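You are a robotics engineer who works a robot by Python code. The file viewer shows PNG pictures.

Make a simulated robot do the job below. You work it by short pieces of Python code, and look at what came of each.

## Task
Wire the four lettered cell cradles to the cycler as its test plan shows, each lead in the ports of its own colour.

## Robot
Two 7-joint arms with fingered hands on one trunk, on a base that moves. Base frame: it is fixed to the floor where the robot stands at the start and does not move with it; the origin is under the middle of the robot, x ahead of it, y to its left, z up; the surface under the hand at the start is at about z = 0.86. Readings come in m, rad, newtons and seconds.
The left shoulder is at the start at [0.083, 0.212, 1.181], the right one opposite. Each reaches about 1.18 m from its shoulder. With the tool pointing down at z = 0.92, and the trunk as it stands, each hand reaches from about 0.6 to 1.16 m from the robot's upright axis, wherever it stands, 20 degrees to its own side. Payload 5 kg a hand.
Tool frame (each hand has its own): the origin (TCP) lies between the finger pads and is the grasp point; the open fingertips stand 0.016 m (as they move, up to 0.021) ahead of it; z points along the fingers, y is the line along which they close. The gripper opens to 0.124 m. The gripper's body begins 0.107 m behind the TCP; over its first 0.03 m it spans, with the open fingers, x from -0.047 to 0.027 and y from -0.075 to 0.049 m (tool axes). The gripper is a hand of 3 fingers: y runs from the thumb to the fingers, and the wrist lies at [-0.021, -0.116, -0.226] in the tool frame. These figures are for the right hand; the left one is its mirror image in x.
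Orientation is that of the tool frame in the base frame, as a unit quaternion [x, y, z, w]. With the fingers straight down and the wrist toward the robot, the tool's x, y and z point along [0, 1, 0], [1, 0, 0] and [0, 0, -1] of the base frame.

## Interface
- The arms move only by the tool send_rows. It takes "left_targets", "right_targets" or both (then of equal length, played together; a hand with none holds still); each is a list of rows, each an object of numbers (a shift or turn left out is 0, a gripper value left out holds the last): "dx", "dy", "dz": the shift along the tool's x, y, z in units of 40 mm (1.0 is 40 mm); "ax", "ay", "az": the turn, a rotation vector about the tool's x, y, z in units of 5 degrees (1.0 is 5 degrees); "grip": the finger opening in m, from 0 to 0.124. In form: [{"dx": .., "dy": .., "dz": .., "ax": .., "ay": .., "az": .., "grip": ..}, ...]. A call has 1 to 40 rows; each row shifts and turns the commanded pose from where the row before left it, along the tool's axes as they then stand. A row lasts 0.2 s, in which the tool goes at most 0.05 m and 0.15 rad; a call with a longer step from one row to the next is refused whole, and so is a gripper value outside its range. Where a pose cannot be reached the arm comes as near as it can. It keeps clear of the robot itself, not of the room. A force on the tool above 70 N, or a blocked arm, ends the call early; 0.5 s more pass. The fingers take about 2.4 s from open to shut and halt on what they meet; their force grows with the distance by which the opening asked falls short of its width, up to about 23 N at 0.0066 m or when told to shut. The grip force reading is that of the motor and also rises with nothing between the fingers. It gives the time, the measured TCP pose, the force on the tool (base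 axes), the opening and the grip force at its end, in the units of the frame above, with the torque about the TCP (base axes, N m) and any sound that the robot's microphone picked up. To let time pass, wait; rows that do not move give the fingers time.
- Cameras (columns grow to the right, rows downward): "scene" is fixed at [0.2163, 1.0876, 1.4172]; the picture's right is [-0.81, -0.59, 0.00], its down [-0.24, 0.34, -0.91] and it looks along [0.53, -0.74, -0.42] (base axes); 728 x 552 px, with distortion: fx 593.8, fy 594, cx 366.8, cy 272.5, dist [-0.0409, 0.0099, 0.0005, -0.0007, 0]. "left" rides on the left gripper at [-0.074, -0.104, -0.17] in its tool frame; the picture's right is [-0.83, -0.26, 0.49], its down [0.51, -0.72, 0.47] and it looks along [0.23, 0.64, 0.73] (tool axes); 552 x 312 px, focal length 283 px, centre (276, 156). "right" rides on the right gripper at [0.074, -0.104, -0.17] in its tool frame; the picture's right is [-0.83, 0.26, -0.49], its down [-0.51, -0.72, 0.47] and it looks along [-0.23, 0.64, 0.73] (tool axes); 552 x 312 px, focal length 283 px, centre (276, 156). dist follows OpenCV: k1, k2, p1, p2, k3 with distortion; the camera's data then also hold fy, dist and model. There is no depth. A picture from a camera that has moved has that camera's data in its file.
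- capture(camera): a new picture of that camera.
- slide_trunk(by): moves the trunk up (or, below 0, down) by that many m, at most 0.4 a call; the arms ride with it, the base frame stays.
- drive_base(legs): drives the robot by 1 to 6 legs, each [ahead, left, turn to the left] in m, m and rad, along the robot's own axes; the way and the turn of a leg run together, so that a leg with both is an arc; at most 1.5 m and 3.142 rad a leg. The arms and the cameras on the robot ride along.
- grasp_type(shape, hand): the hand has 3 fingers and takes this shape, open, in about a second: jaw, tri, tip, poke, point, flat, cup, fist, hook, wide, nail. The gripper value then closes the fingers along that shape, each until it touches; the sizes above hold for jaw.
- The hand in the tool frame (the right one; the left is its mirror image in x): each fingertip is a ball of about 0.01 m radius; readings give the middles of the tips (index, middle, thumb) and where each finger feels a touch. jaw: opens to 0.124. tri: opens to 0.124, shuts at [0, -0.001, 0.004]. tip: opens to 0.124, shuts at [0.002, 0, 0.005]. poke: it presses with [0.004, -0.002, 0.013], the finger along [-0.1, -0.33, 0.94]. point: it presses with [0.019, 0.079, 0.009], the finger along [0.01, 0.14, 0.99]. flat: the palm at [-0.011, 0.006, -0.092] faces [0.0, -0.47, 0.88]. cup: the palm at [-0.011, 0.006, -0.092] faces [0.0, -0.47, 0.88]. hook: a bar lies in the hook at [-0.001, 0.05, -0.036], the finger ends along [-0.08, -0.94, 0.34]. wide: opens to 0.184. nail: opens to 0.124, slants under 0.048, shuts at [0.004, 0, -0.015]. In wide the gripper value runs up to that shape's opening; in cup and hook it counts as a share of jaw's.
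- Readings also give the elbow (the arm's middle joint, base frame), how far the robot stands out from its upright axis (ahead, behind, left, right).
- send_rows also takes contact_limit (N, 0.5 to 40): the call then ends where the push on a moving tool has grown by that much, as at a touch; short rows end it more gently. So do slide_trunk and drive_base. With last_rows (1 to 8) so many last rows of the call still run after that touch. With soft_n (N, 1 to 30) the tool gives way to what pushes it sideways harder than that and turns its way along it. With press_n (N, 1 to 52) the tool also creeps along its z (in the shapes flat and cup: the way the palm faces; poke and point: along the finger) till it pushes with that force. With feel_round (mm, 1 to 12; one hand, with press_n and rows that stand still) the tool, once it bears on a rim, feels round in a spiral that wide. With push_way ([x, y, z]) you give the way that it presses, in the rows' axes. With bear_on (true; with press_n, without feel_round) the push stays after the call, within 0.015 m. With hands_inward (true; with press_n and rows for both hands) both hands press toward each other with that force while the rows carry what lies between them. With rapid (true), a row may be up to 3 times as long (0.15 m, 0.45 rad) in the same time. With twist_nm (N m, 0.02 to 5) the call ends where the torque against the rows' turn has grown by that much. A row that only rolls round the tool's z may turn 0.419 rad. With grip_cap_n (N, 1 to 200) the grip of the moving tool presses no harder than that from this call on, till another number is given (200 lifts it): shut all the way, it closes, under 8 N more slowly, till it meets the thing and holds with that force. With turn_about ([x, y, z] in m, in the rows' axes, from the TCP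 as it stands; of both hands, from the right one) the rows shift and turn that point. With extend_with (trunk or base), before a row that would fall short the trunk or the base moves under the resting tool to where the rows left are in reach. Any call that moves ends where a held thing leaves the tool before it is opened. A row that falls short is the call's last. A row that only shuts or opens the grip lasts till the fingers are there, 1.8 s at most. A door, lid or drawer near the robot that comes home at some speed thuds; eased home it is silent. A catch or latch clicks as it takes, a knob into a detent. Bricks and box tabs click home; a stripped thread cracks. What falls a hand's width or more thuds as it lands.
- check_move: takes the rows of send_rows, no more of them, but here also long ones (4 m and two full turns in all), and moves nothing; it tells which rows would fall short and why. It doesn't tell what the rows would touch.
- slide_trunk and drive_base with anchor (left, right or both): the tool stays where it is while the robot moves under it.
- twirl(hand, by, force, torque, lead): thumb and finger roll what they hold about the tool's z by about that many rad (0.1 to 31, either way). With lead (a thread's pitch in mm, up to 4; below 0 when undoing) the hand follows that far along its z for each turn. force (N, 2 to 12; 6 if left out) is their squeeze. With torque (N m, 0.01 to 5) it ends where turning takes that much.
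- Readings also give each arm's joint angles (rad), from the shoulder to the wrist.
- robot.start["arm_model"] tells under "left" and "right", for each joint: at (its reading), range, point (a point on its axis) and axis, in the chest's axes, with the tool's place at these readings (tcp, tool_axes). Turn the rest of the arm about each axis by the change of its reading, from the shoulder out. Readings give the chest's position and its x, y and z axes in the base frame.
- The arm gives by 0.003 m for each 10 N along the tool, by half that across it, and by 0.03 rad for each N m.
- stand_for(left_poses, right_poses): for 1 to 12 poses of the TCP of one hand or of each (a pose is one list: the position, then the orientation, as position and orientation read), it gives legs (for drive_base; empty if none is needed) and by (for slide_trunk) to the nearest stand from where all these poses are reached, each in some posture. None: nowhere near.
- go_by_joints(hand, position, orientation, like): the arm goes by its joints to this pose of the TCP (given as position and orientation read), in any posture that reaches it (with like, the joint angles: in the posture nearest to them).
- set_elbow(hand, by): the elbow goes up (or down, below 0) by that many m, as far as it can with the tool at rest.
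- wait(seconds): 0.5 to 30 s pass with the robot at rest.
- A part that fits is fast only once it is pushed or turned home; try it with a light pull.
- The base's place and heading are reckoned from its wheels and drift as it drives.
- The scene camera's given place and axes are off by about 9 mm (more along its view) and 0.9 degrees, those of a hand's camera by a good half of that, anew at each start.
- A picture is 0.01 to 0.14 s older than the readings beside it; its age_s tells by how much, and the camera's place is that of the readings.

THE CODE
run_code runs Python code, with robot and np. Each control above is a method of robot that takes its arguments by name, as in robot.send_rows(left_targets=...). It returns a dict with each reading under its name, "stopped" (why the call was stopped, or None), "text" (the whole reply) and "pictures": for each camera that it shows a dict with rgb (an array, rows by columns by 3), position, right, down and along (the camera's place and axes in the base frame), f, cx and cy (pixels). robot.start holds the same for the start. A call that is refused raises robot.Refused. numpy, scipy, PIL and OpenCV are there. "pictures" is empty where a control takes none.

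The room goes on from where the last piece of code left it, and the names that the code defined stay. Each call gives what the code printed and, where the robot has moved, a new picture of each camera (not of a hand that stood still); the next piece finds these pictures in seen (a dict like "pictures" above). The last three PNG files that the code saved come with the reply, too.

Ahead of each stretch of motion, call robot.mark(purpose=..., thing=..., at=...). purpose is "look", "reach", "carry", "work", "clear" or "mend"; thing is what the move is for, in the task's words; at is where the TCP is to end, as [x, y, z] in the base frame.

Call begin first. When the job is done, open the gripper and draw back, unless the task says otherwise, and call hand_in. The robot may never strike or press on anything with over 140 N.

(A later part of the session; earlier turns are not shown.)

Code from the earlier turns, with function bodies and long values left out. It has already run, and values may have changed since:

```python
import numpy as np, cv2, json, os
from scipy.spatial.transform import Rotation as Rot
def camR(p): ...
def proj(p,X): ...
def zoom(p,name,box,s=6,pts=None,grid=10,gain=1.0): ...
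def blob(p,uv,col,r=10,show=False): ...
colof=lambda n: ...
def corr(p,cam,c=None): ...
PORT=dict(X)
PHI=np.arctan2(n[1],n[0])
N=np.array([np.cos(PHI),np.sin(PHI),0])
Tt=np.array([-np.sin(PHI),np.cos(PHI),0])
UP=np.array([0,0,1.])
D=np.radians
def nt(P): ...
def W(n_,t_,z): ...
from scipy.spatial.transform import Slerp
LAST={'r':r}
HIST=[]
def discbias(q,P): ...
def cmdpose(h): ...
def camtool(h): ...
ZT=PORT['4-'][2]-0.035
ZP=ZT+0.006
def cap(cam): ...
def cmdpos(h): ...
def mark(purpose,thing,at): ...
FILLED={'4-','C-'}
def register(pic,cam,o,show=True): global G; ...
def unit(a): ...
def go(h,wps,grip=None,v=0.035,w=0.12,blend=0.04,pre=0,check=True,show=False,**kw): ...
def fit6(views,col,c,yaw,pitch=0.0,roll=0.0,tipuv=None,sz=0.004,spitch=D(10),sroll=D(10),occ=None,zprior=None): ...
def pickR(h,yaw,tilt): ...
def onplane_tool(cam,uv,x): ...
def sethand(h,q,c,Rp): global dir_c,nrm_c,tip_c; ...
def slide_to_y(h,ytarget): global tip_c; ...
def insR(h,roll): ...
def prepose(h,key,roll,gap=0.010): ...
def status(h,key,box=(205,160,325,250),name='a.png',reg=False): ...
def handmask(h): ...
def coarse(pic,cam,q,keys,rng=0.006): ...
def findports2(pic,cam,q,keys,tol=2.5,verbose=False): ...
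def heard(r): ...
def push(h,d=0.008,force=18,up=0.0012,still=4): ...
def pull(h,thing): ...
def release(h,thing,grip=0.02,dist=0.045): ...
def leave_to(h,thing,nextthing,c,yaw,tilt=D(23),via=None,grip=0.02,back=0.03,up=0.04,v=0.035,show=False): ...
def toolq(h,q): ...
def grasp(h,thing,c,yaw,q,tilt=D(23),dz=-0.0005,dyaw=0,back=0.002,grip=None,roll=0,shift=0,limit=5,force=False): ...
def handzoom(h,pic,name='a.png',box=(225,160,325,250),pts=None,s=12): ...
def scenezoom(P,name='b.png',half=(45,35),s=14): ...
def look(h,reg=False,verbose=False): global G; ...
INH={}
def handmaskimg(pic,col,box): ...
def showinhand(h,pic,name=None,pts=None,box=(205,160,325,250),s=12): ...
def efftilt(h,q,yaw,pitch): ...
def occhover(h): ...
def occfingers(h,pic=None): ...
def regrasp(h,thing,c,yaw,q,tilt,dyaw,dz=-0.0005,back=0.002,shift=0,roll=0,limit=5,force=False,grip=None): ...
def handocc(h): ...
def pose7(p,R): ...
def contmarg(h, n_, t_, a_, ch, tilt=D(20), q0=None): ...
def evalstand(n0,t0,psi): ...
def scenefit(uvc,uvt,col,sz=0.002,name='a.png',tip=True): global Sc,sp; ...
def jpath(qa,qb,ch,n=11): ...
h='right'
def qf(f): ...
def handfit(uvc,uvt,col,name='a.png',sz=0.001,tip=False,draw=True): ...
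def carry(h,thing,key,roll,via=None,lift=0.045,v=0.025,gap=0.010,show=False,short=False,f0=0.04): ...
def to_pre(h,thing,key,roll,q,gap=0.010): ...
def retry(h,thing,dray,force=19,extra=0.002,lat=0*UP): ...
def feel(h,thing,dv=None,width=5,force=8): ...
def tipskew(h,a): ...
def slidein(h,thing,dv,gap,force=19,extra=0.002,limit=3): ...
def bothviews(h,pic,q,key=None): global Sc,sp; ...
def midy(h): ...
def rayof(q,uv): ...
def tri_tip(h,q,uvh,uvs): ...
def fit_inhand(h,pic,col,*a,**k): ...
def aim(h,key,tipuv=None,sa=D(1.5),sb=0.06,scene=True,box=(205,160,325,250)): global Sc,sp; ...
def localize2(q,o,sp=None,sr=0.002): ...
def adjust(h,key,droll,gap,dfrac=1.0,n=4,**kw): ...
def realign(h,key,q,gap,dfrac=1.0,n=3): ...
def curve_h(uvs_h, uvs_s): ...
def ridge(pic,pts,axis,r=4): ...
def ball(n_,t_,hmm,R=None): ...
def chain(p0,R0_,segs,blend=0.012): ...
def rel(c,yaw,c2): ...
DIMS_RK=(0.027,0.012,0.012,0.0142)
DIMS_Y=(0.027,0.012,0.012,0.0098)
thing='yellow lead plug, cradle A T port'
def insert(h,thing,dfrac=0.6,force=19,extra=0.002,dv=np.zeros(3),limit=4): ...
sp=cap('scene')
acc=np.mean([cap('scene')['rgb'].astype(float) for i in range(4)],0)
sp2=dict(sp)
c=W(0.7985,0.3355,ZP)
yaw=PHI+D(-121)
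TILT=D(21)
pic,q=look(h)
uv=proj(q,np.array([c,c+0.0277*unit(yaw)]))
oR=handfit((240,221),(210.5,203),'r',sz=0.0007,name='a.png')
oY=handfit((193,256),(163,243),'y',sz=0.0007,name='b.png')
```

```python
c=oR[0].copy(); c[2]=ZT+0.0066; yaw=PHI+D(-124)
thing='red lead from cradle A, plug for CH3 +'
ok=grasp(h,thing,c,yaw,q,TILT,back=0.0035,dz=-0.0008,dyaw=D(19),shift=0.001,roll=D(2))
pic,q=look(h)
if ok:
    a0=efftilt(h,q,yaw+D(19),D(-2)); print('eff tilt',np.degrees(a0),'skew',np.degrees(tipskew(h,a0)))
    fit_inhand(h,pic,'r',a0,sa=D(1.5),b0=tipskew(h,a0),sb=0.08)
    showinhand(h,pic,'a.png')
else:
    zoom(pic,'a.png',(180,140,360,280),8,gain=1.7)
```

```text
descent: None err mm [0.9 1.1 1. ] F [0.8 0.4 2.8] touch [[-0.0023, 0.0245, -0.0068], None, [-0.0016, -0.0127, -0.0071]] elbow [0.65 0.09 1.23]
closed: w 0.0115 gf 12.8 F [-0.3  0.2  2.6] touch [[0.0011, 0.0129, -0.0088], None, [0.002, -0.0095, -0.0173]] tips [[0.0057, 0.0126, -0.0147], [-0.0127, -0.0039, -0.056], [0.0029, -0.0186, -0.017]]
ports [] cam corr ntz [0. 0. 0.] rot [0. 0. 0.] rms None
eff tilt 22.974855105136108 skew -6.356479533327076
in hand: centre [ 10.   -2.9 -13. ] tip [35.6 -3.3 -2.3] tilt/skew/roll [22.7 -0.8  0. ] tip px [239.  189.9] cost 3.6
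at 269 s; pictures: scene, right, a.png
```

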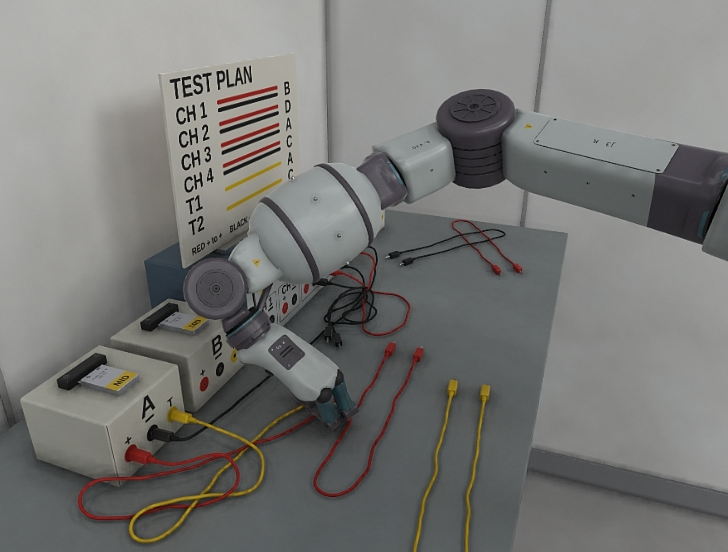

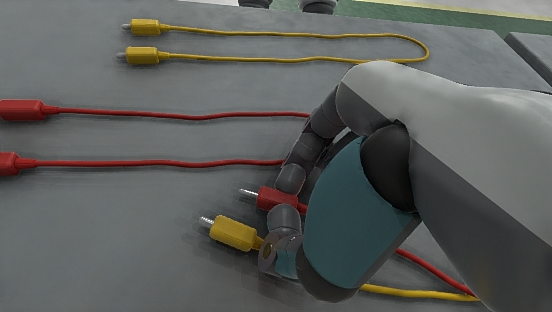

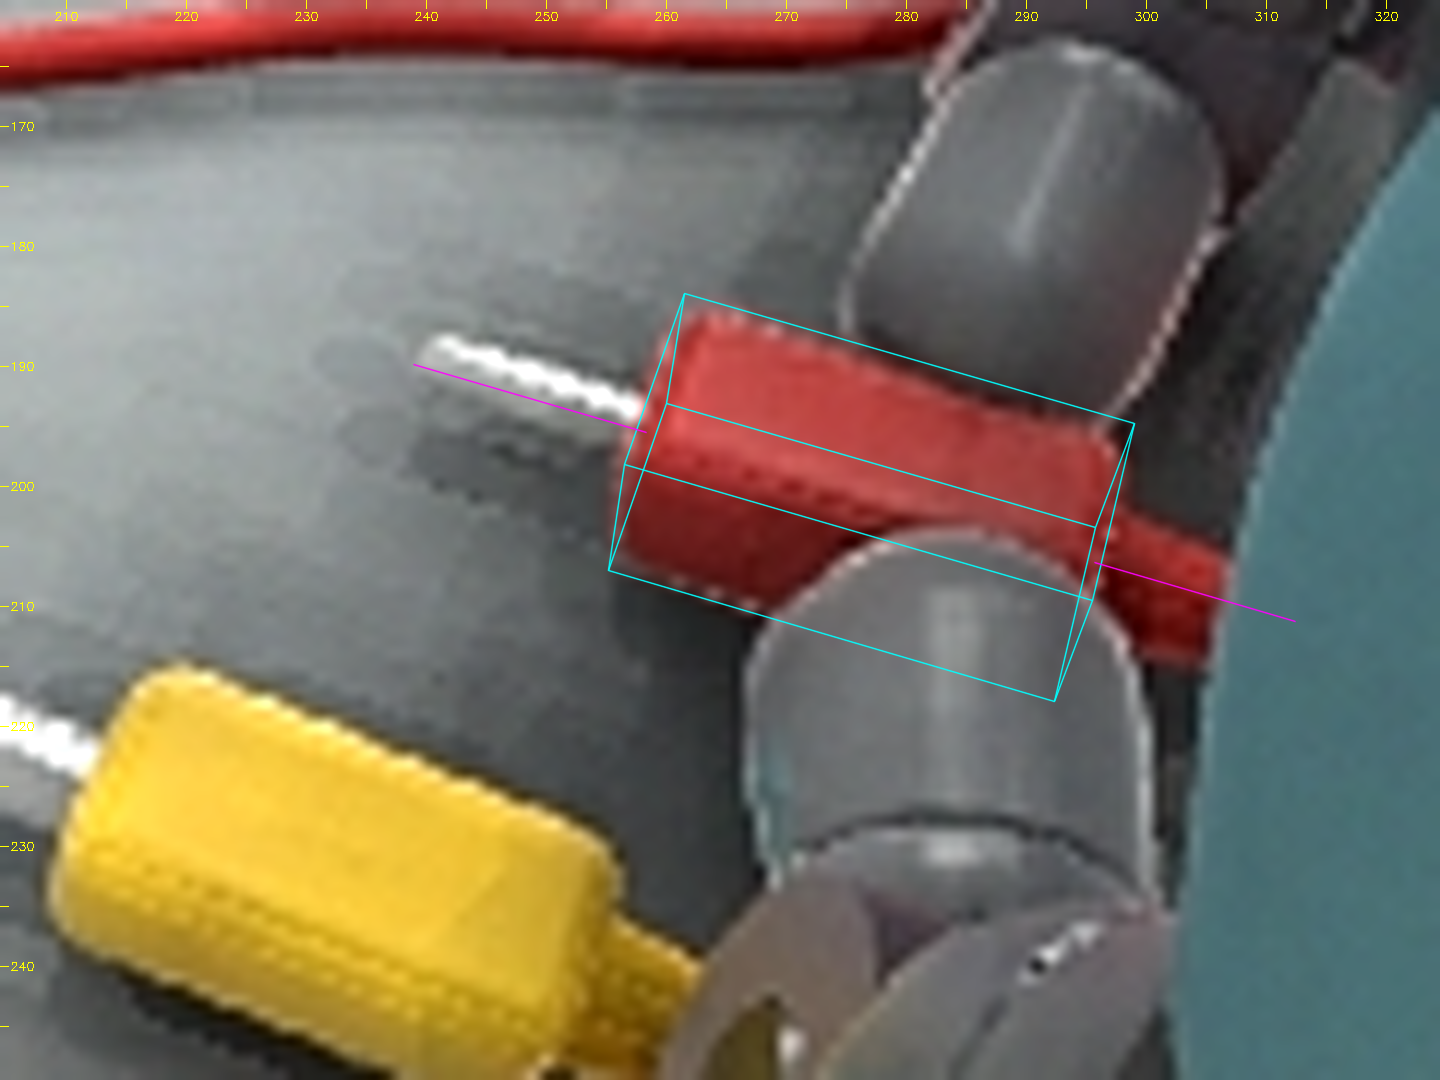

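```python
I=INH[h]
# expected pose once the pinch is at full force: plug square to the tips
xx=I['x'].copy(); xx[4]=D(-6)/50
t_,Rm_=camtool(h); a_,b_=xx[3]*50,xx[4]*50; d_=np.array([np.cos(a_)*np.cos(b_),np.sin(b_),np.sin(a_)*np.cos(b_)])
tip_c=Rm_.T@(xx[:3]+d_*0.0277-t_); dir_c=Rm_.T@d_
r=carry(h,thing,'3+',D(-21),via=[(W(0.835,0.19,0.935),0.35)],lift=0.04,v=0.028,gap=0.012,short=True,f0=0.0)
pic,q=look(h)
fit_inhand(h,pic,'r',I['x'][3]*50,sa=D(2),b0=tipskew(h,a0),sb=0.08)
bothviews(h,pic,q)
```

```text
t 273.0 stop: None | ntz [0.8962 0.0302 0.9064] F ntz [0.4 0.1 0.4] M [-0.01, 0.0, -0.04] w 0.0059 gf 10.2
   q [2.515, 0.646, -2.409, 1.859, -2.183, 1.738, -0.243] elbow [ 0.56 -0.05  1.3 ] tips [[0.0068, 0.0123, -0.0141], [-0.0126, -0.0012, -0.0707], [0.0021, -0.0145, -0.0173]]
   > right_touch: [[0.0054, 0.0064, -0.0119], -, [0.0026, -0.0068, -0.0137]]
   > right joints allow a turn about the tool's z of: [3.84, -1.222]
ports ['T2', '2-', '3+', 'D+'] cam corr ntz [-0.9 -1.4  0.8] rot [-1.6 -0.7 -0.4] rms 0.1
in hand: centre [  9.5  -3.  -11. ] tip [35.1 -5.  -0.5] tilt/skew/roll [22.2 -4.2  1.5] tip px [237.8 193.1] cost 6.9
plug world: centre h 59.2 dir [ 0.999 -0.026  0.019]
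at 273 s; pictures: scene, right, a.png, b.png
```

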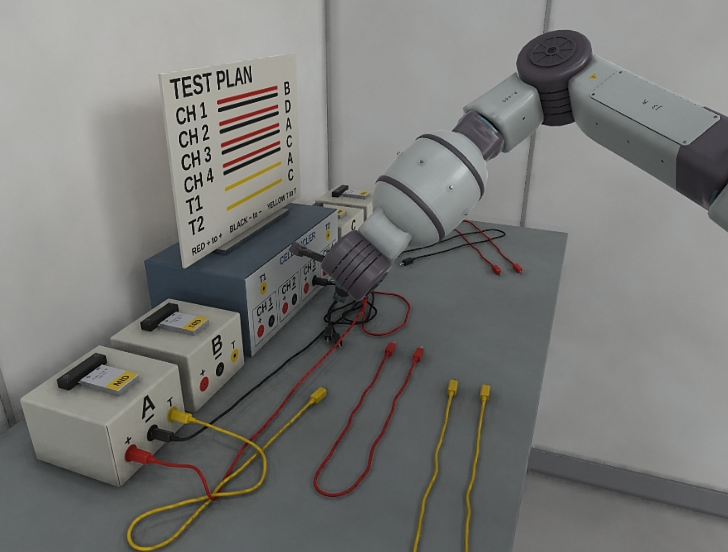

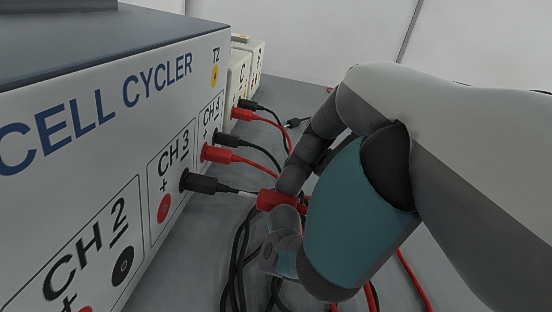

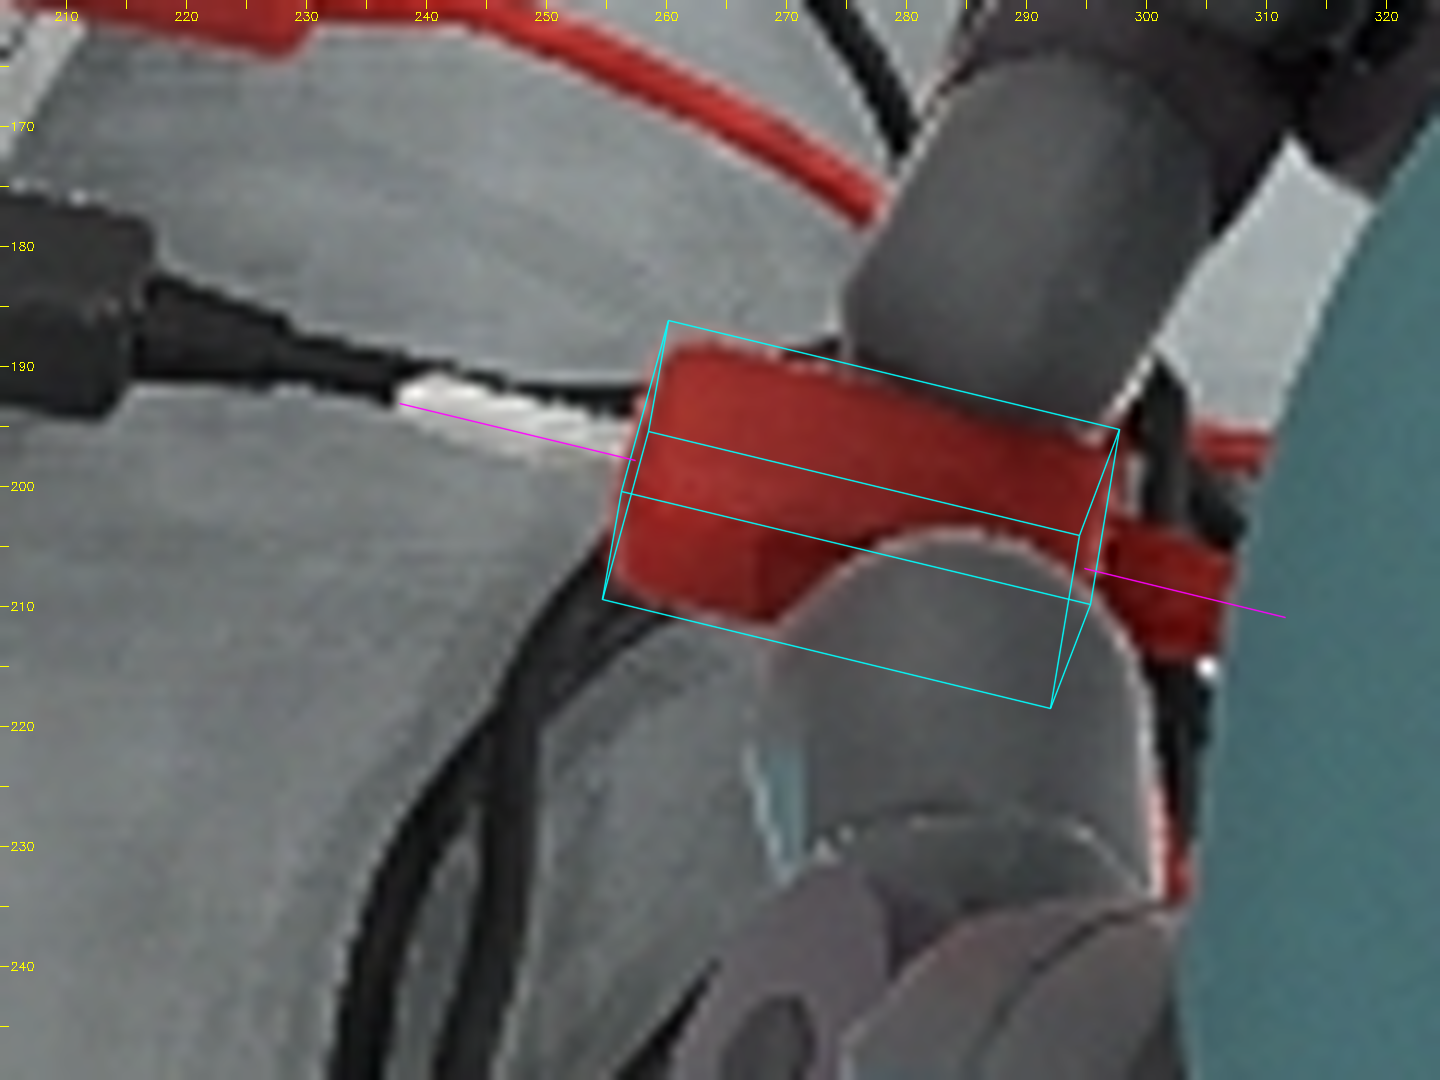

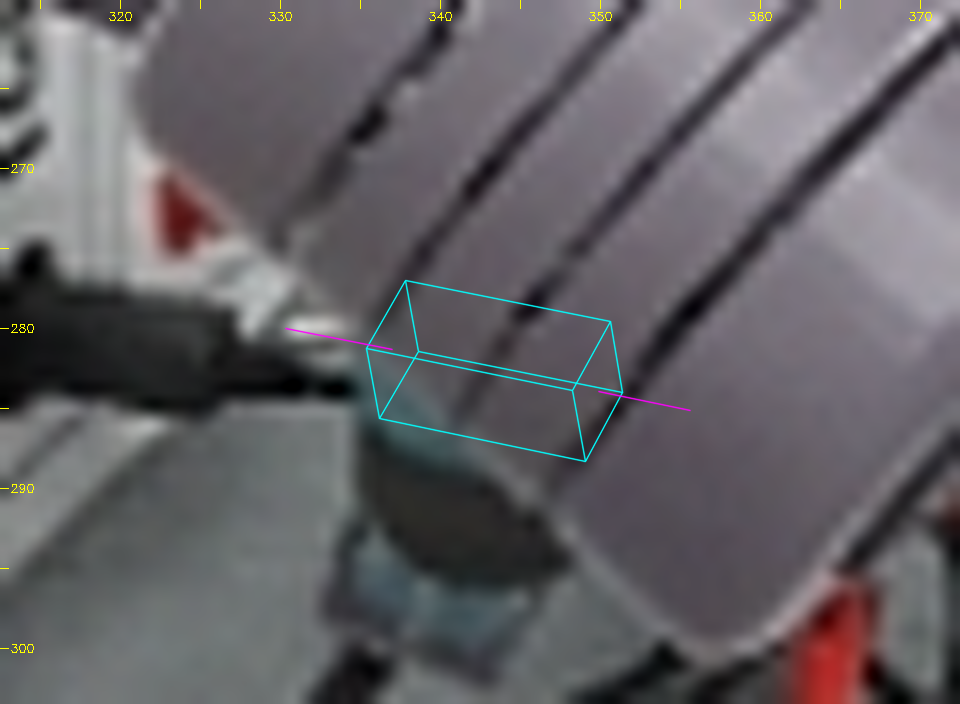

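```python
zoom(sp,'a.png',(110,380,350,552),6,gain=1.6)
print(type(HIST),len(HIST), type(HIST[-1]))
for r_ in HIST[-70:]:
    r__=r_ if isinstance(r_,dict) else r_[-1]
    print(round(r__['time'],1),r__.get('right_grip_width'),r__.get('right_grasp_force'),nt(r__['right_force']).round(1),heard(r__))
print(LAST['r']['text'])
```

```text
<class 'list'> 105 <class 'dict'>
Traceback (most recent call last):
  File "code134", line 5, in <module>
    print(round(r__['time'],1),r__.get('right_grip_width'),r__.get('right_grasp_force'),nt(r__['right_force']).round(1),heard(r__))
                ~~~^^^^^^^^
KeyError: 'time'
at 273 s; pictures: a.png
```

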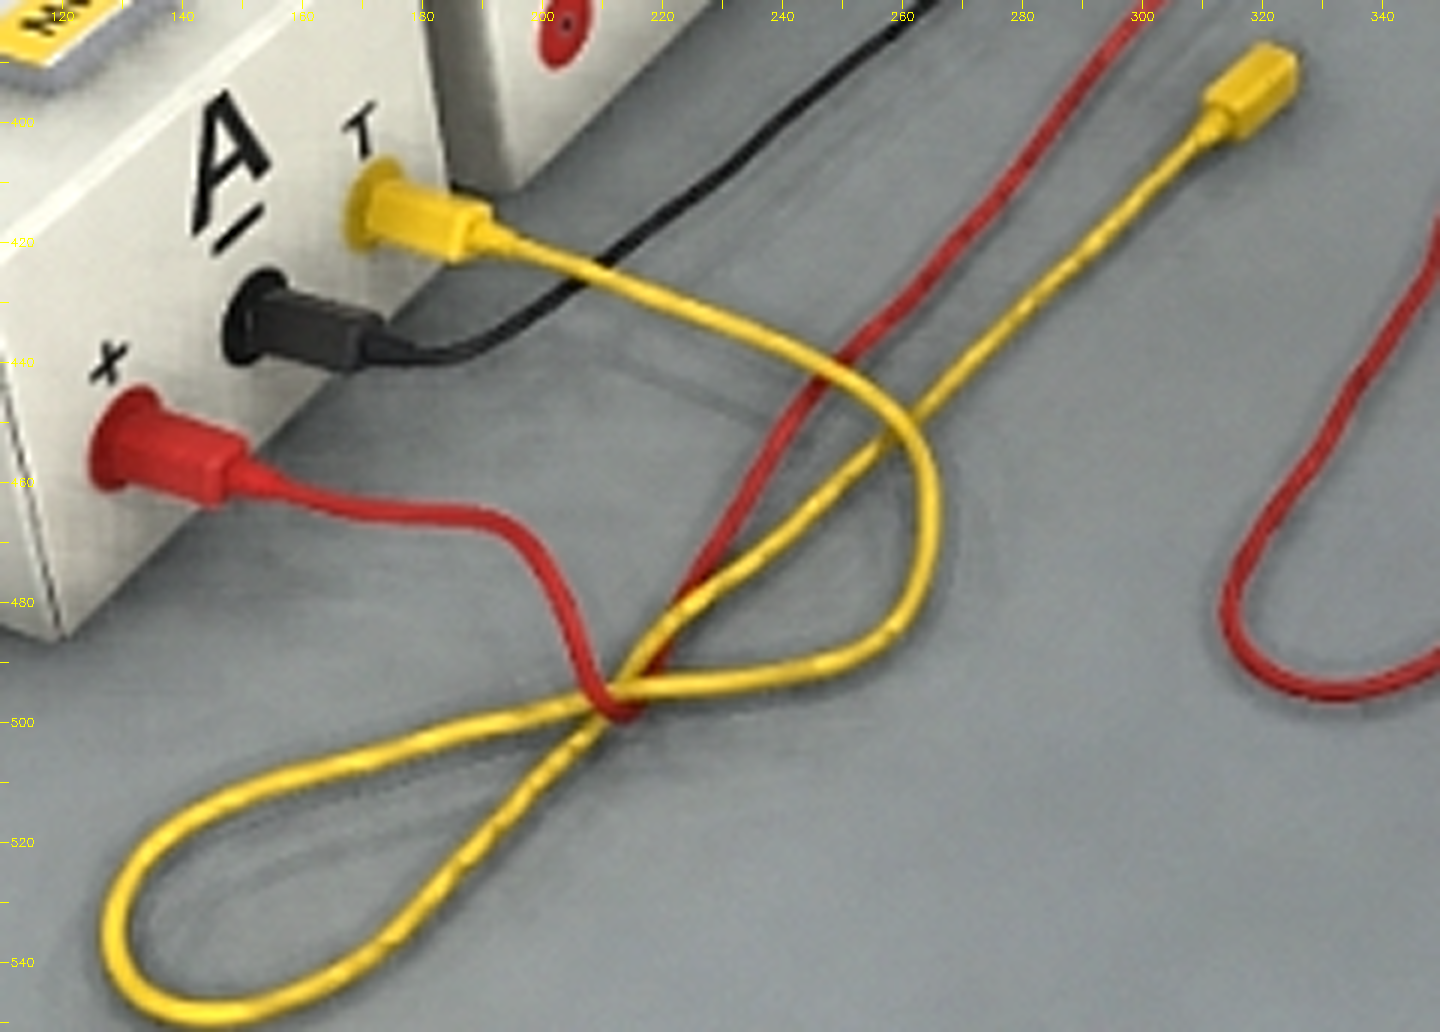

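```python
print(LAST['r'].keys())
for r_ in HIST[-75:]:
    print(round(r_['t'],1) if 't' in r_ else '',r_.get('right_grip_width'),r_.get('right_grasp_force'),nt(r_['right_force']).round(1),heard(r_))
print(LAST['r']['text'])
```

```text
dict_keys(['stopped', 'text', 't', 'left_position', 'left_orientation', 'left_force', 'left_moment', 'left_grip_width', 'left_grasp_force', 'left_shape', 'left_fingertips', 'left_joint angles', 'left_elbow', 'right_position', 'right_orientation', 'right_force', 'right_moment', 'right_grip_width', 'right_grasp_force', 'right_shape', 'right_fingertips', 'right_touch', 'right_joint angles', 'right_elbow', "right joints allow a turn about the tool's z of", 'trunk travel left (down, up)', 'robot x, y, heading', 'stands out', 'chest position', 'chest axes', 'pictures'])
91.3 0.0205 0.1 [-0.3 -0.2  0.1] []
93.8 0.0205 0.0 [ 1.   1.  -0.2] []
95.3 0.0066 14.9 [0.2 0.1 0.1] []
99.2 0.0064 23.3 [ 0.3 -0.4 -0.2] []
101.7 0.0063 22.7 [ 0.5 -1.8  1. ] []
103.4 0.006 23.3 [-8.9 -0.3  0.5] ['heard: snap']
104.7 0.0053 22.6 [ 3.7 -0.4  0.8] []
108.8 0.0206 0.1 [-0.2  0.8  1.6] []
111.9 0.0206 0.0 [-2.1  0.7  1.9] []
113.7 0.021 0.1 [-0.  -0.5  2.6] []
114.8 0.0112 7.5 [-0.5  0.2  0.6] []
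119.1 0.006 10.2 [-0.2 -1.  -0.3] []
121.7 0.0061 17.0 [0.2 0.3 0.5] []
123.3 0.0064 23.2 [-15.4   0.7   0.2] []
124.8 0.0064 23.5 [-14.4   3.3   0.6] ['heard: snap']
126.1 0.0057 23.1 [ 4.7  0.8 -0.3] []
130.0 0.021 0.0 [-0.   0.3  0. ] []
131.8 0.021 0.1 [-0.3 -0.3  0.6] []
135.5 0.021 0.0 [ 0.8 -0.6  0.6] []
137.2 0.021 0.0 [-0.1  0.3 -0.4] []
139.4 0.021 0.0 [-0.8  0.9  0.5] []
142.2 0.021 0.1 [ 0.5 -0.   1.7] []
144.1 0.0207 0.0 [-0.4  1.1  1.8] []
146.1 0.0079 6.1 [ 0.5 -0.   1. ] []
149.8 0.0059 9.9 [-0.1 -0.4 -0.7] []
151.5 0.0063 10.5 [ 1.2 -0.5  0. ] []
153.3 0.0066 15.2 [-1.  -0.5  0.2] []
154.7 0.0073 15.2 [-0.7 -0.1  0. ] []
155.3 0.0072 10.4 [-0.1 -0.2 -0.8] []
168.0 0.0065 23.1 [-4.6 -1.3 -0.2] []
169.3 0.0065 10.0 [0.3 0.1 0.1] []
171.1 0.0064 10.0 [ 0.7 -0.2 -0.4] []
172.9 0.0066 13.9 [-1.2 -0.1  0.3] []
174.4 0.0054 16.9 [-1.6 -1.2 -0.5] []
175.5 0.0062 10.7 [-0.2  0.3 -0.7] []
177.4 0.0063 13.6 [ 0.   0.5 -0.8] []
179.1 0.0059 22.7 [-1.4  1.   1.6] []
180.5 0.0061 23.8 [-15.9  -1.9  -0.4] ['heard: snap']
181.7 0.0045 23.1 [ 2.7 -1.9  1.2] []
186.2 0.0205 0.0 [ 0.4 -0.1 -0.4] []
189.1 0.0202 0.1 [0.7 0.9 1.5] []
190.6 0.0082 6.8 [-0.5 -0.3 -0.3] []
191.2 0.0067 10.3 [ 0.4 -0.3  0.7] []
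194.7 0.0065 10.0 [ 0.1 -1.2  0.1] []
197.4 0.005 10.4 [-0.4 -0.8 -1.2] []
201.1 0.0061 10.2 [ 0.1 -1.6  0. ] []
205.1 0.005 23.3 [-1.2 -2.1  0.4] []
207.3 0.0046 17.5 [-0.5 -2.5  0.4] []
209.3 0.0026 22.8 [-0.4 -1.5  0.2] []
210.7 0.0026 23.3 [-0.7 -2.2  0.5] []
211.7 0.0026 23.1 [-0.2 -1.9 -0.1] []
214.1 0.0028 23.1 [ 0.7 -1.3  0.7] []
215.7 0.0028 23.1 [-19.4  -3.1  -2.3] []
216.9 0.0029 22.9 [-21.7  -1.3  -2.1] []
218.2 0.003 23.3 [-25.5  -1.4  -1. ] ['heard: snap']
219.4 0.0019 22.5 [ 5.   1.5 -0.2] []
222.3 0.0209 0.1 [-0.2  0.2  0.1] []
223.9 0.0 0.0 [ 0.7 -0.1  0.8] []
226.5 0.0 0.0 [ 0.1 -1.   0.9] []
231.2 0.0 0.0 [-0.2 -0.5  0.5] []
235.9 0.0 0.0 [-1.   2.  -0.9] []
237.7 0.0 0.1 [-0.8 -0.4  0.6] []
239.5 0.0 0.1 [-0.7  0.7 -0.4] []
240.4 0.1113 0.2 [-0.1  0.7  0.5] []
247.4 0.0195 0.1 [ 0.2 -0.3  0.5] []
249.8 0.0195 0.1 [ 0.3  0.3 -0.5] []
251.3 0.0071 14.6 [ 1.5 -0.5  1.9] []
254.9 0.0058 23.4 [-0.7 -0.5  0.6] []
257.1 0.0054 23.4 [ 0.8  0.5 -0.3] []
258.6 0.0059 23.4 [-16.5  -0.5   0.8] ['heard: snap']
259.9 0.0051 23.3 [5.7 2.7 1.8] []
264.9 0.0216 0.0 [-0.6  0.7 -0.6] []
267.3 0.022 0.0 [0.8 0.4 2.8] []
268.3 0.0115 12.8 [ 0.3 -0.3  1.6] []
273.0 0.0059 10.2 [0.4 0.1 0.4] []
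t: 273.0
left_position: [0.2489, 1.3033, 1.0791]
left_orientation: [-0.242, 0.97, -0.001, 0.007]
left_force: [-0.5, 0.6, -0.5]
left_moment: [-0.01, -0.01, 0.0]
left_grip_width: 0.1237
left_grasp_force: 0.1
left_shape: jaw
left_fingertips: [[-0.0088, 0.071, 0.0041], [0.0158, 0.0708, 0.0048], [-0.0004, -0.0717, 0.0019]]
left_joint angles: [-1.147, 1.257, 1.95, 2.032, 1.089, -2.014, 1.834]
left_elbow: [-0.1482, 1.1512, 1.2053]
right_position: [0.85, 0.265, 0.907]
right_orientation: [0.954, 0.115, 0.225, 0.163]
right_force: [0.4, 0.2, 0.4]
right_moment: [-0.01, 0.0, -0.04]
right_grip_width: 0.0059
right_grasp_force: 10.2
right_shape: nail
right_fingertips: [[0.0068, 0.0123, -0.0141], [-0.0126, -0.0012, -0.0707], [0.0021, -0.0145, -0.0173]]
right_touch: [[0.0054, 0.0064, -0.0119], -, [0.0026, -0.0068, -0.0137]]
right_joint angles: [2.515, 0.646, -2.409, 1.859, -2.183, 1.738, -0.243]
right_elbow: [0.55, 0.1023, 1.305]
right joints allow a turn about the tool's z of: [3.84, -1.222]
trunk travel left (down, up): [-0.374, 0.19]
robot x, y, heading: [0.0095, 0.4918, 0.188]
stands out: [0.8, 0.279, 0.846, 0.576]
chest position: [0.0729, 0.5018, 1.1877]
chest axes: [[0.8389, 0.1578, -0.521], [-0.185, 0.9827, -0.0002], [0.5119, 0.0966, 0.8536]]
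at 273 s; pictures: none, as the robot has not moved
```

```python
r=to_pre(h,thing,'3+',D(-21),q,gap=0.010)
pic,q,e=aim(h,'3+')
```

```text
t 274.9 stop: None | ntz [0.9372 0.0319 0.8825] F ntz [0.2 1.  0.2] M [0.0, 0.0, 0.0] w 0.0069 gf 10.5
   q [2.414, 0.625, -2.334, 1.73, -2.231, 1.702, -0.328] elbow [ 0.57 -0.05  1.27] tips [[0.006, 0.0117, -0.0144], [-0.0126, -0.0012, -0.0707], [0.0029, -0.0161, -0.0171]]
   > right_touch: [[0.0044, 0.0052, -0.0129], -, [0.0022, -0.0076, -0.0139]]
   > right joints allow a turn about the tool's z of: [3.84, -1.222]
ports [] cam corr ntz [0. 0. 0.] rot [0. 0. 0.] rms None
in hand: centre [  9.7  -2.9 -10.9] tip [35.3 -4.4 -0.4] tilt/skew/roll [22.4 -3.1 -2.4] tip px [237.8 192.3] cost 3.0
port-tip mm [10.8 -0.7  1.8] dir [ 1.    -0.02   0.003] finger skew -8.0
at 275 s; pictures: scene, right, a.png, b.png
```

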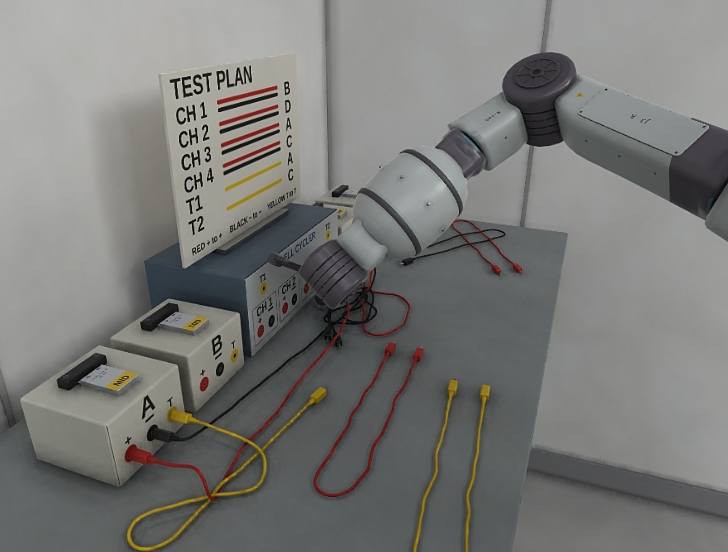

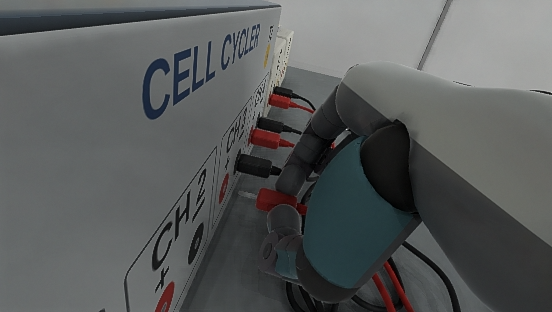

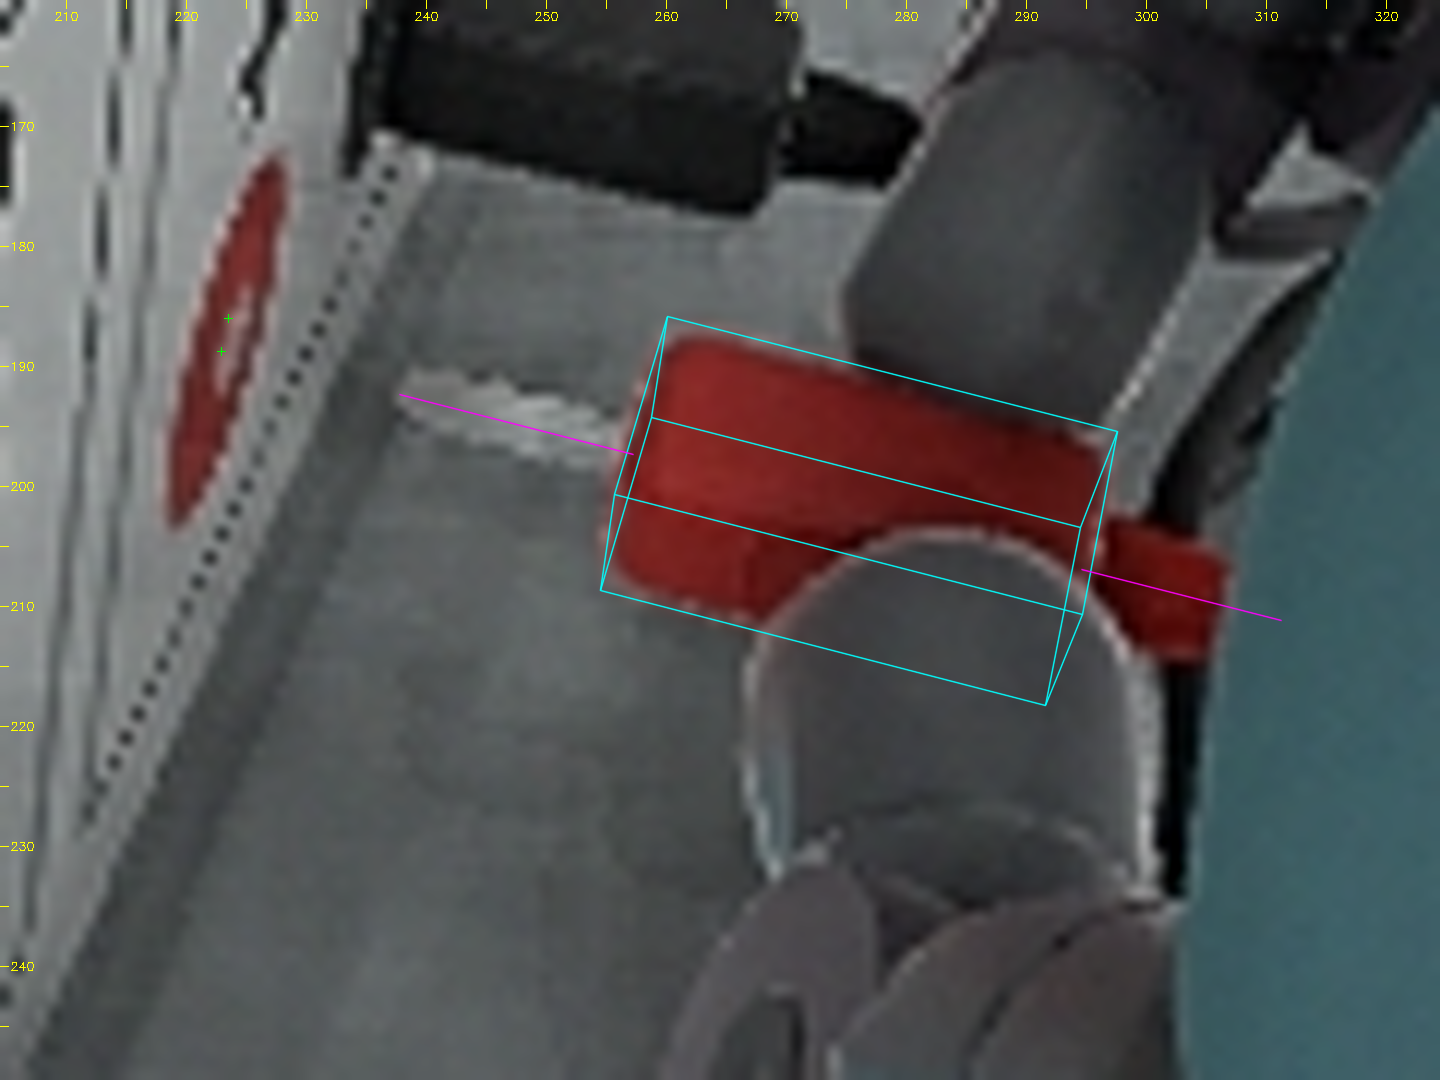

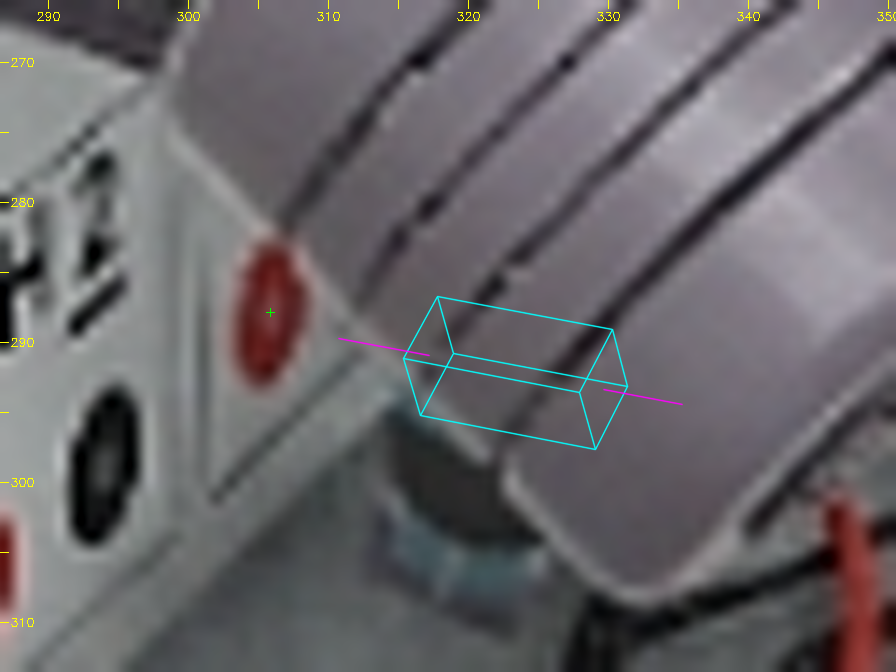

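```python
def ringuv(pic,q,key,guess=None):
    b,sz=discbias(q,PORT[key]); uv=proj(q,PORT[key])[0] if guess is None else np.array(guess,float)
    c_,s_=blob(pic,uv,colof(key),r=int(sz.max()*0.5+5)); print('ring',key,'seen',(c_-b).round(1),'pred',proj(q,PORT[key])[0].round(1),'size',np.round(s_,1),sz.round(1))
    return c_-b
def reaim(h,key,pic,obs,box=(205,160,325,250)):
    q2,d=localize2(corr(pic,h),{k:np.array(v,float) for k,v in obs.items()})
    print('cam corr ntz',(nt(d[:3])*1000).round(1),'rot',(nt(d[3:])*1000).round(1))
    tw=q2['position']+camR(q2)@tip_c; e=PORT[key]-tw
    print('port-tip mm',(nt(e)*1000).round(1),'dir',nt(camR(q2)@dir_c).round(3))
    showinhand(h,pic,'a.png',pts=proj(q2,np.array([PORT[key],tw+(e@N)*N])),box=box)
    LAST['aim']=(key,e,toolq(h,q2)); LAST['q']=q2
    return q2,e
o={k:ringuv(pic,q,k) for k in ['3+','2-']}
q,e=reaim(h,'3+',pic,o)
```

```text
ring 3+ seen [223.5 187.9] pred [223.5 186.1] size [ 5.5 32.2] [ 5.3 31.7]
ring 2- seen [195.9 242.4] pred [196.  240.2] size [ 8.5 43.9] [ 8.4 43.2]
cam corr ntz [ 0.5 -1.3  0.1] rot [-0.8 -0.1 -0. ]
port-tip mm [10.3  0.7  1.6] dir [ 1.    -0.02   0.003]
at 275 s; pictures: a.png
```

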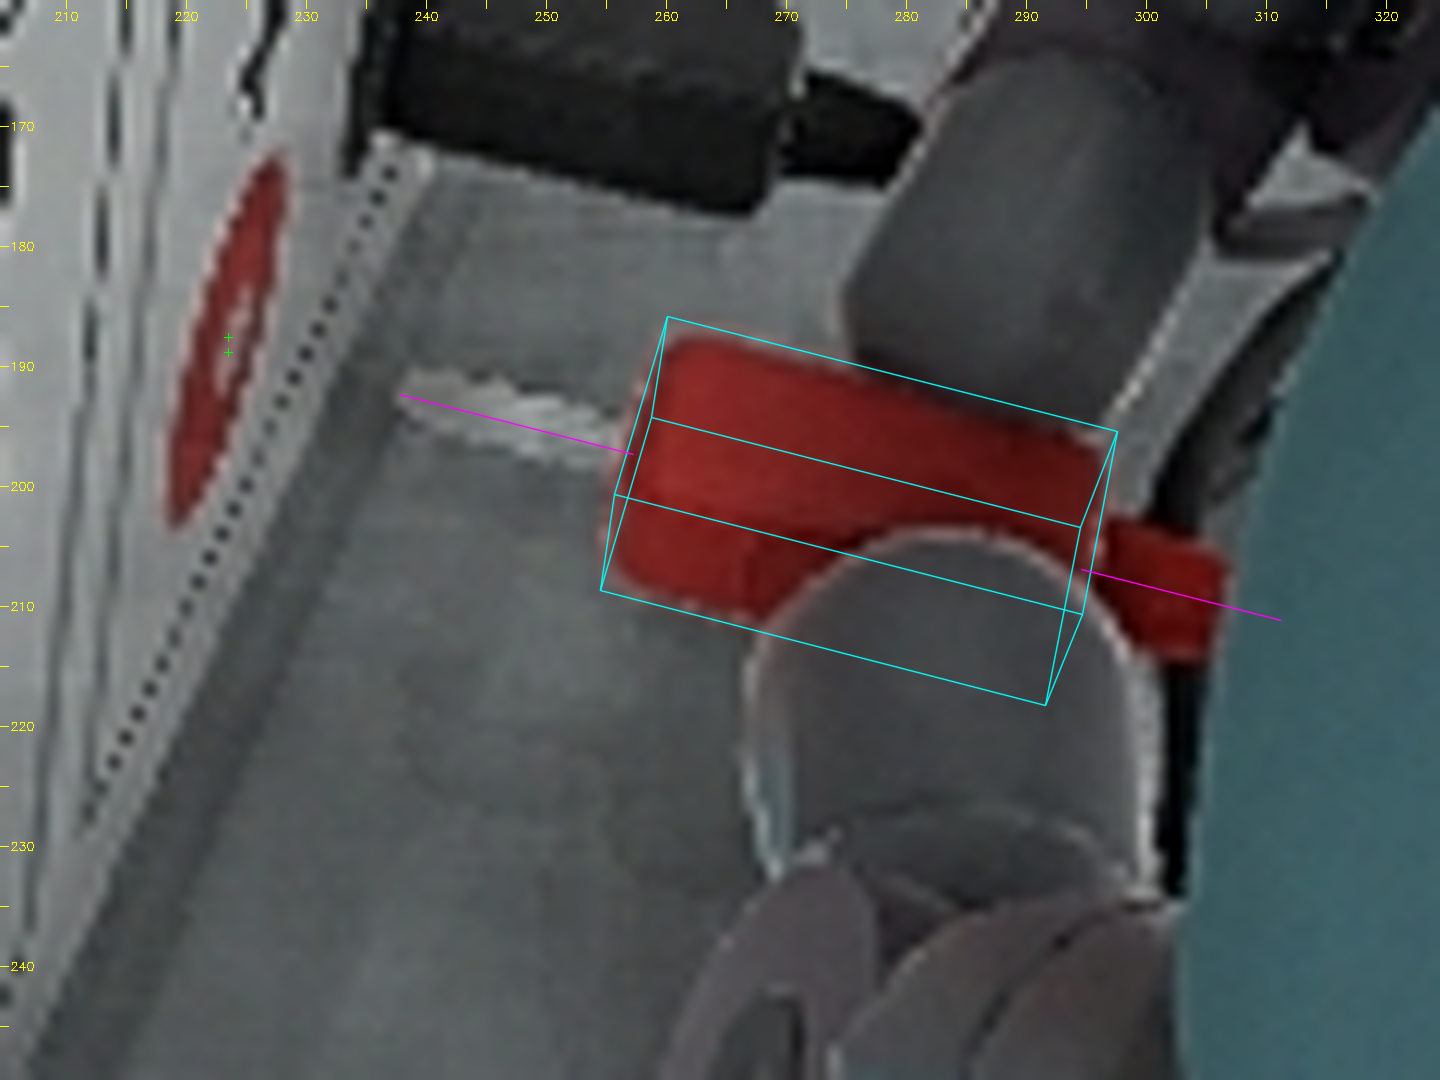

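```python
ok=insert(h,thing,dv=-0.0002*Tt-0.0001*UP); print(ok)
pic,q,tw=status(h,'3+')
```

```text
ports ['2-'] cam corr ntz [-0.1 -1.4  0. ] rot [-0.2 -0.  -0. ] rms 0.03
slide in: stopped tip past port mm: reading [ 6.4 -0.8 -0.3] cmd [ 4.6  0.1 -0.3] seen [ 5.9 -1.  -0.5] F [ 0.1 -1.7  0. ] []
push: F [-17.9   0.2  -1. ] last [-18.5  -0.1   0.3] moved mm [5.9 0.1 2.1] w 0.0064 gf 22.7 None [] touch [[0.0046, 0.0056, -0.0098], None, [-0.0012, -0.0073, -0.013]]
False
ports ['2-'] cam corr ntz [ 1.  -0.5  0. ] rot [-0.1 -0.1  0. ] rms 0.02
tip-port mm [12.8 -0.   1.6] dir [ 1.    -0.014  0.008]
at 279 s; pictures: scene, right, b.png, a.png
```

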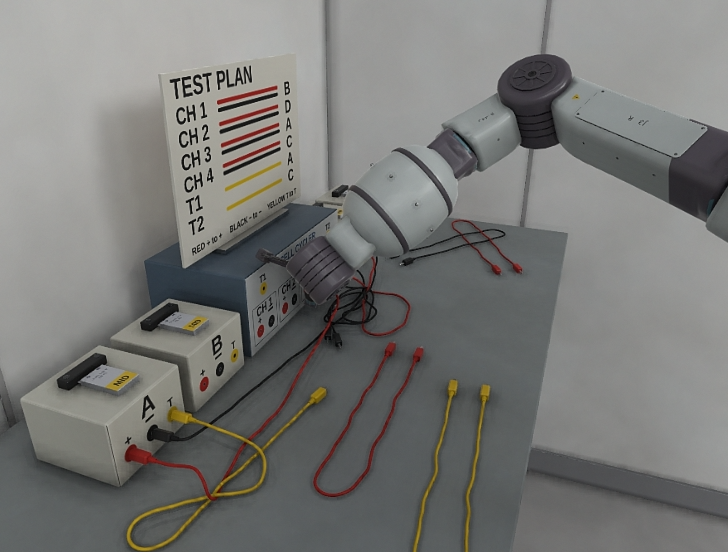

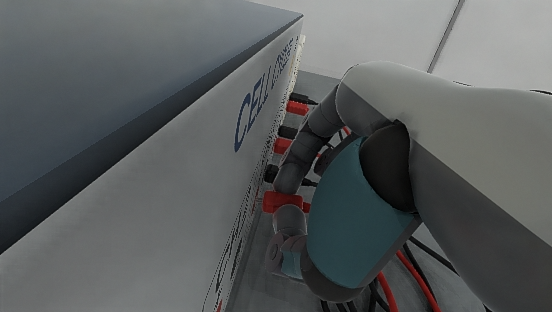

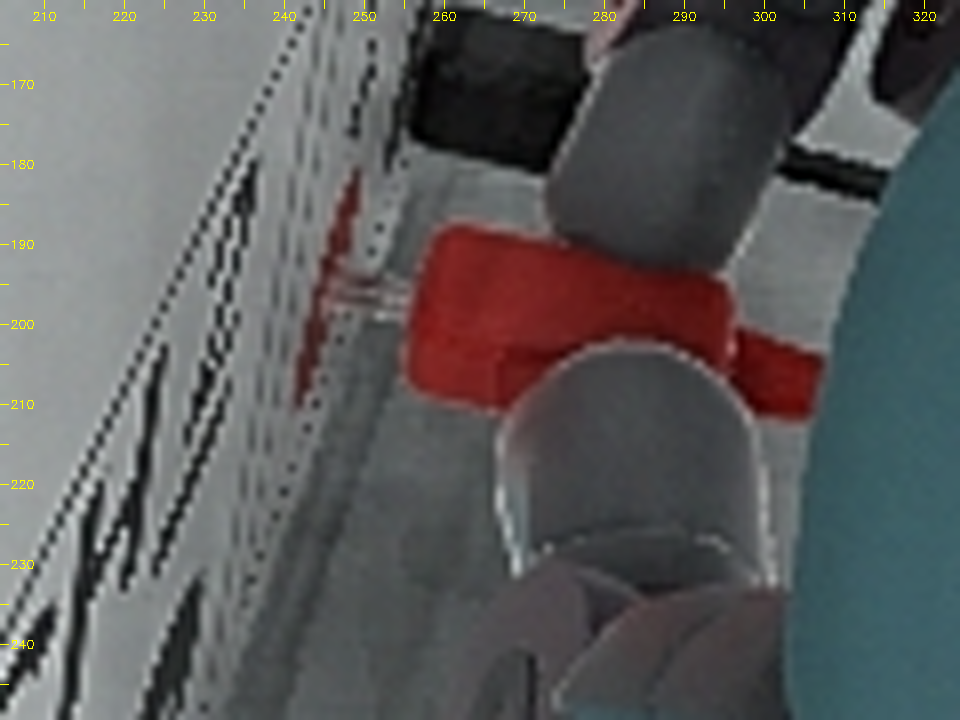

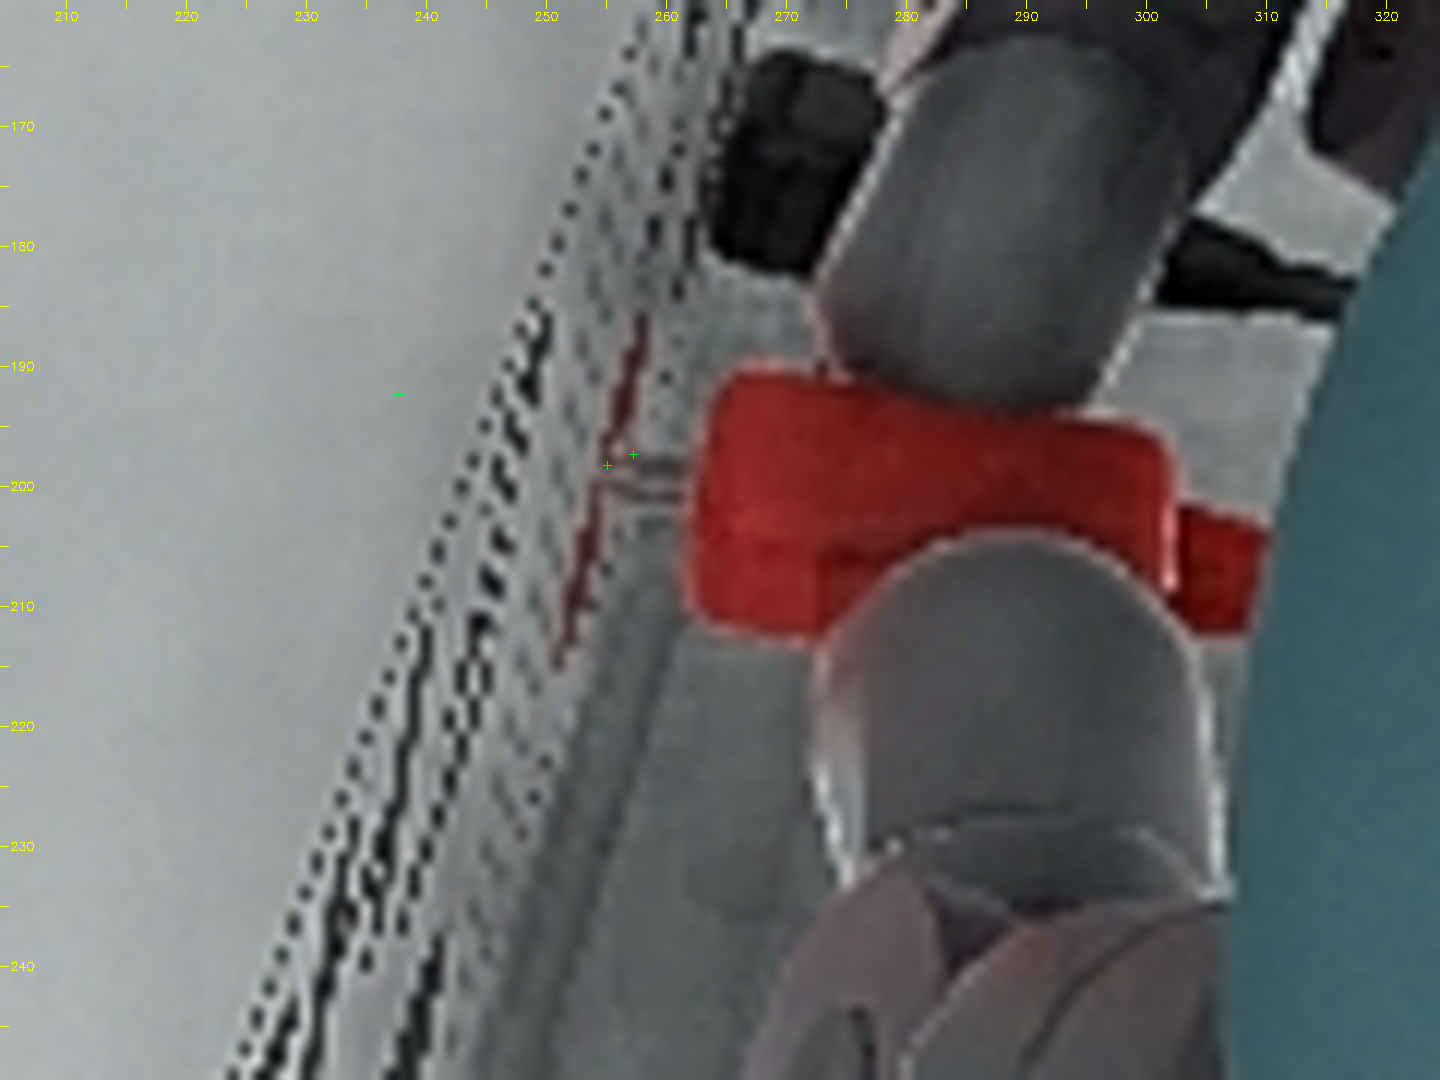

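```python
r=push(h,d=0.004,force=24,up=0.0003,still=3)
if heard(r):
    r=pull(h,thing); FILLED.add('3+')
pic,q,tw=status(h,'3+')
```

```text
push: F [-17.5   1.   -1.3] last [-18.2   1.5  -1.1] moved mm [8.9 0.3 1.1] w 0.0064 gf 22.8 None [] touch [[0.0031, 0.0055, -0.0101], None, [-0.0027, -0.0062, -0.0125]]
ports [] cam corr ntz [0. 0. 0.] rot [0. 0. 0.] rms None
tip-port mm [20.8  0.8  2.7] dir [ 1.    -0.014  0.009]
at 280 s; pictures: scene, right, a.png
```

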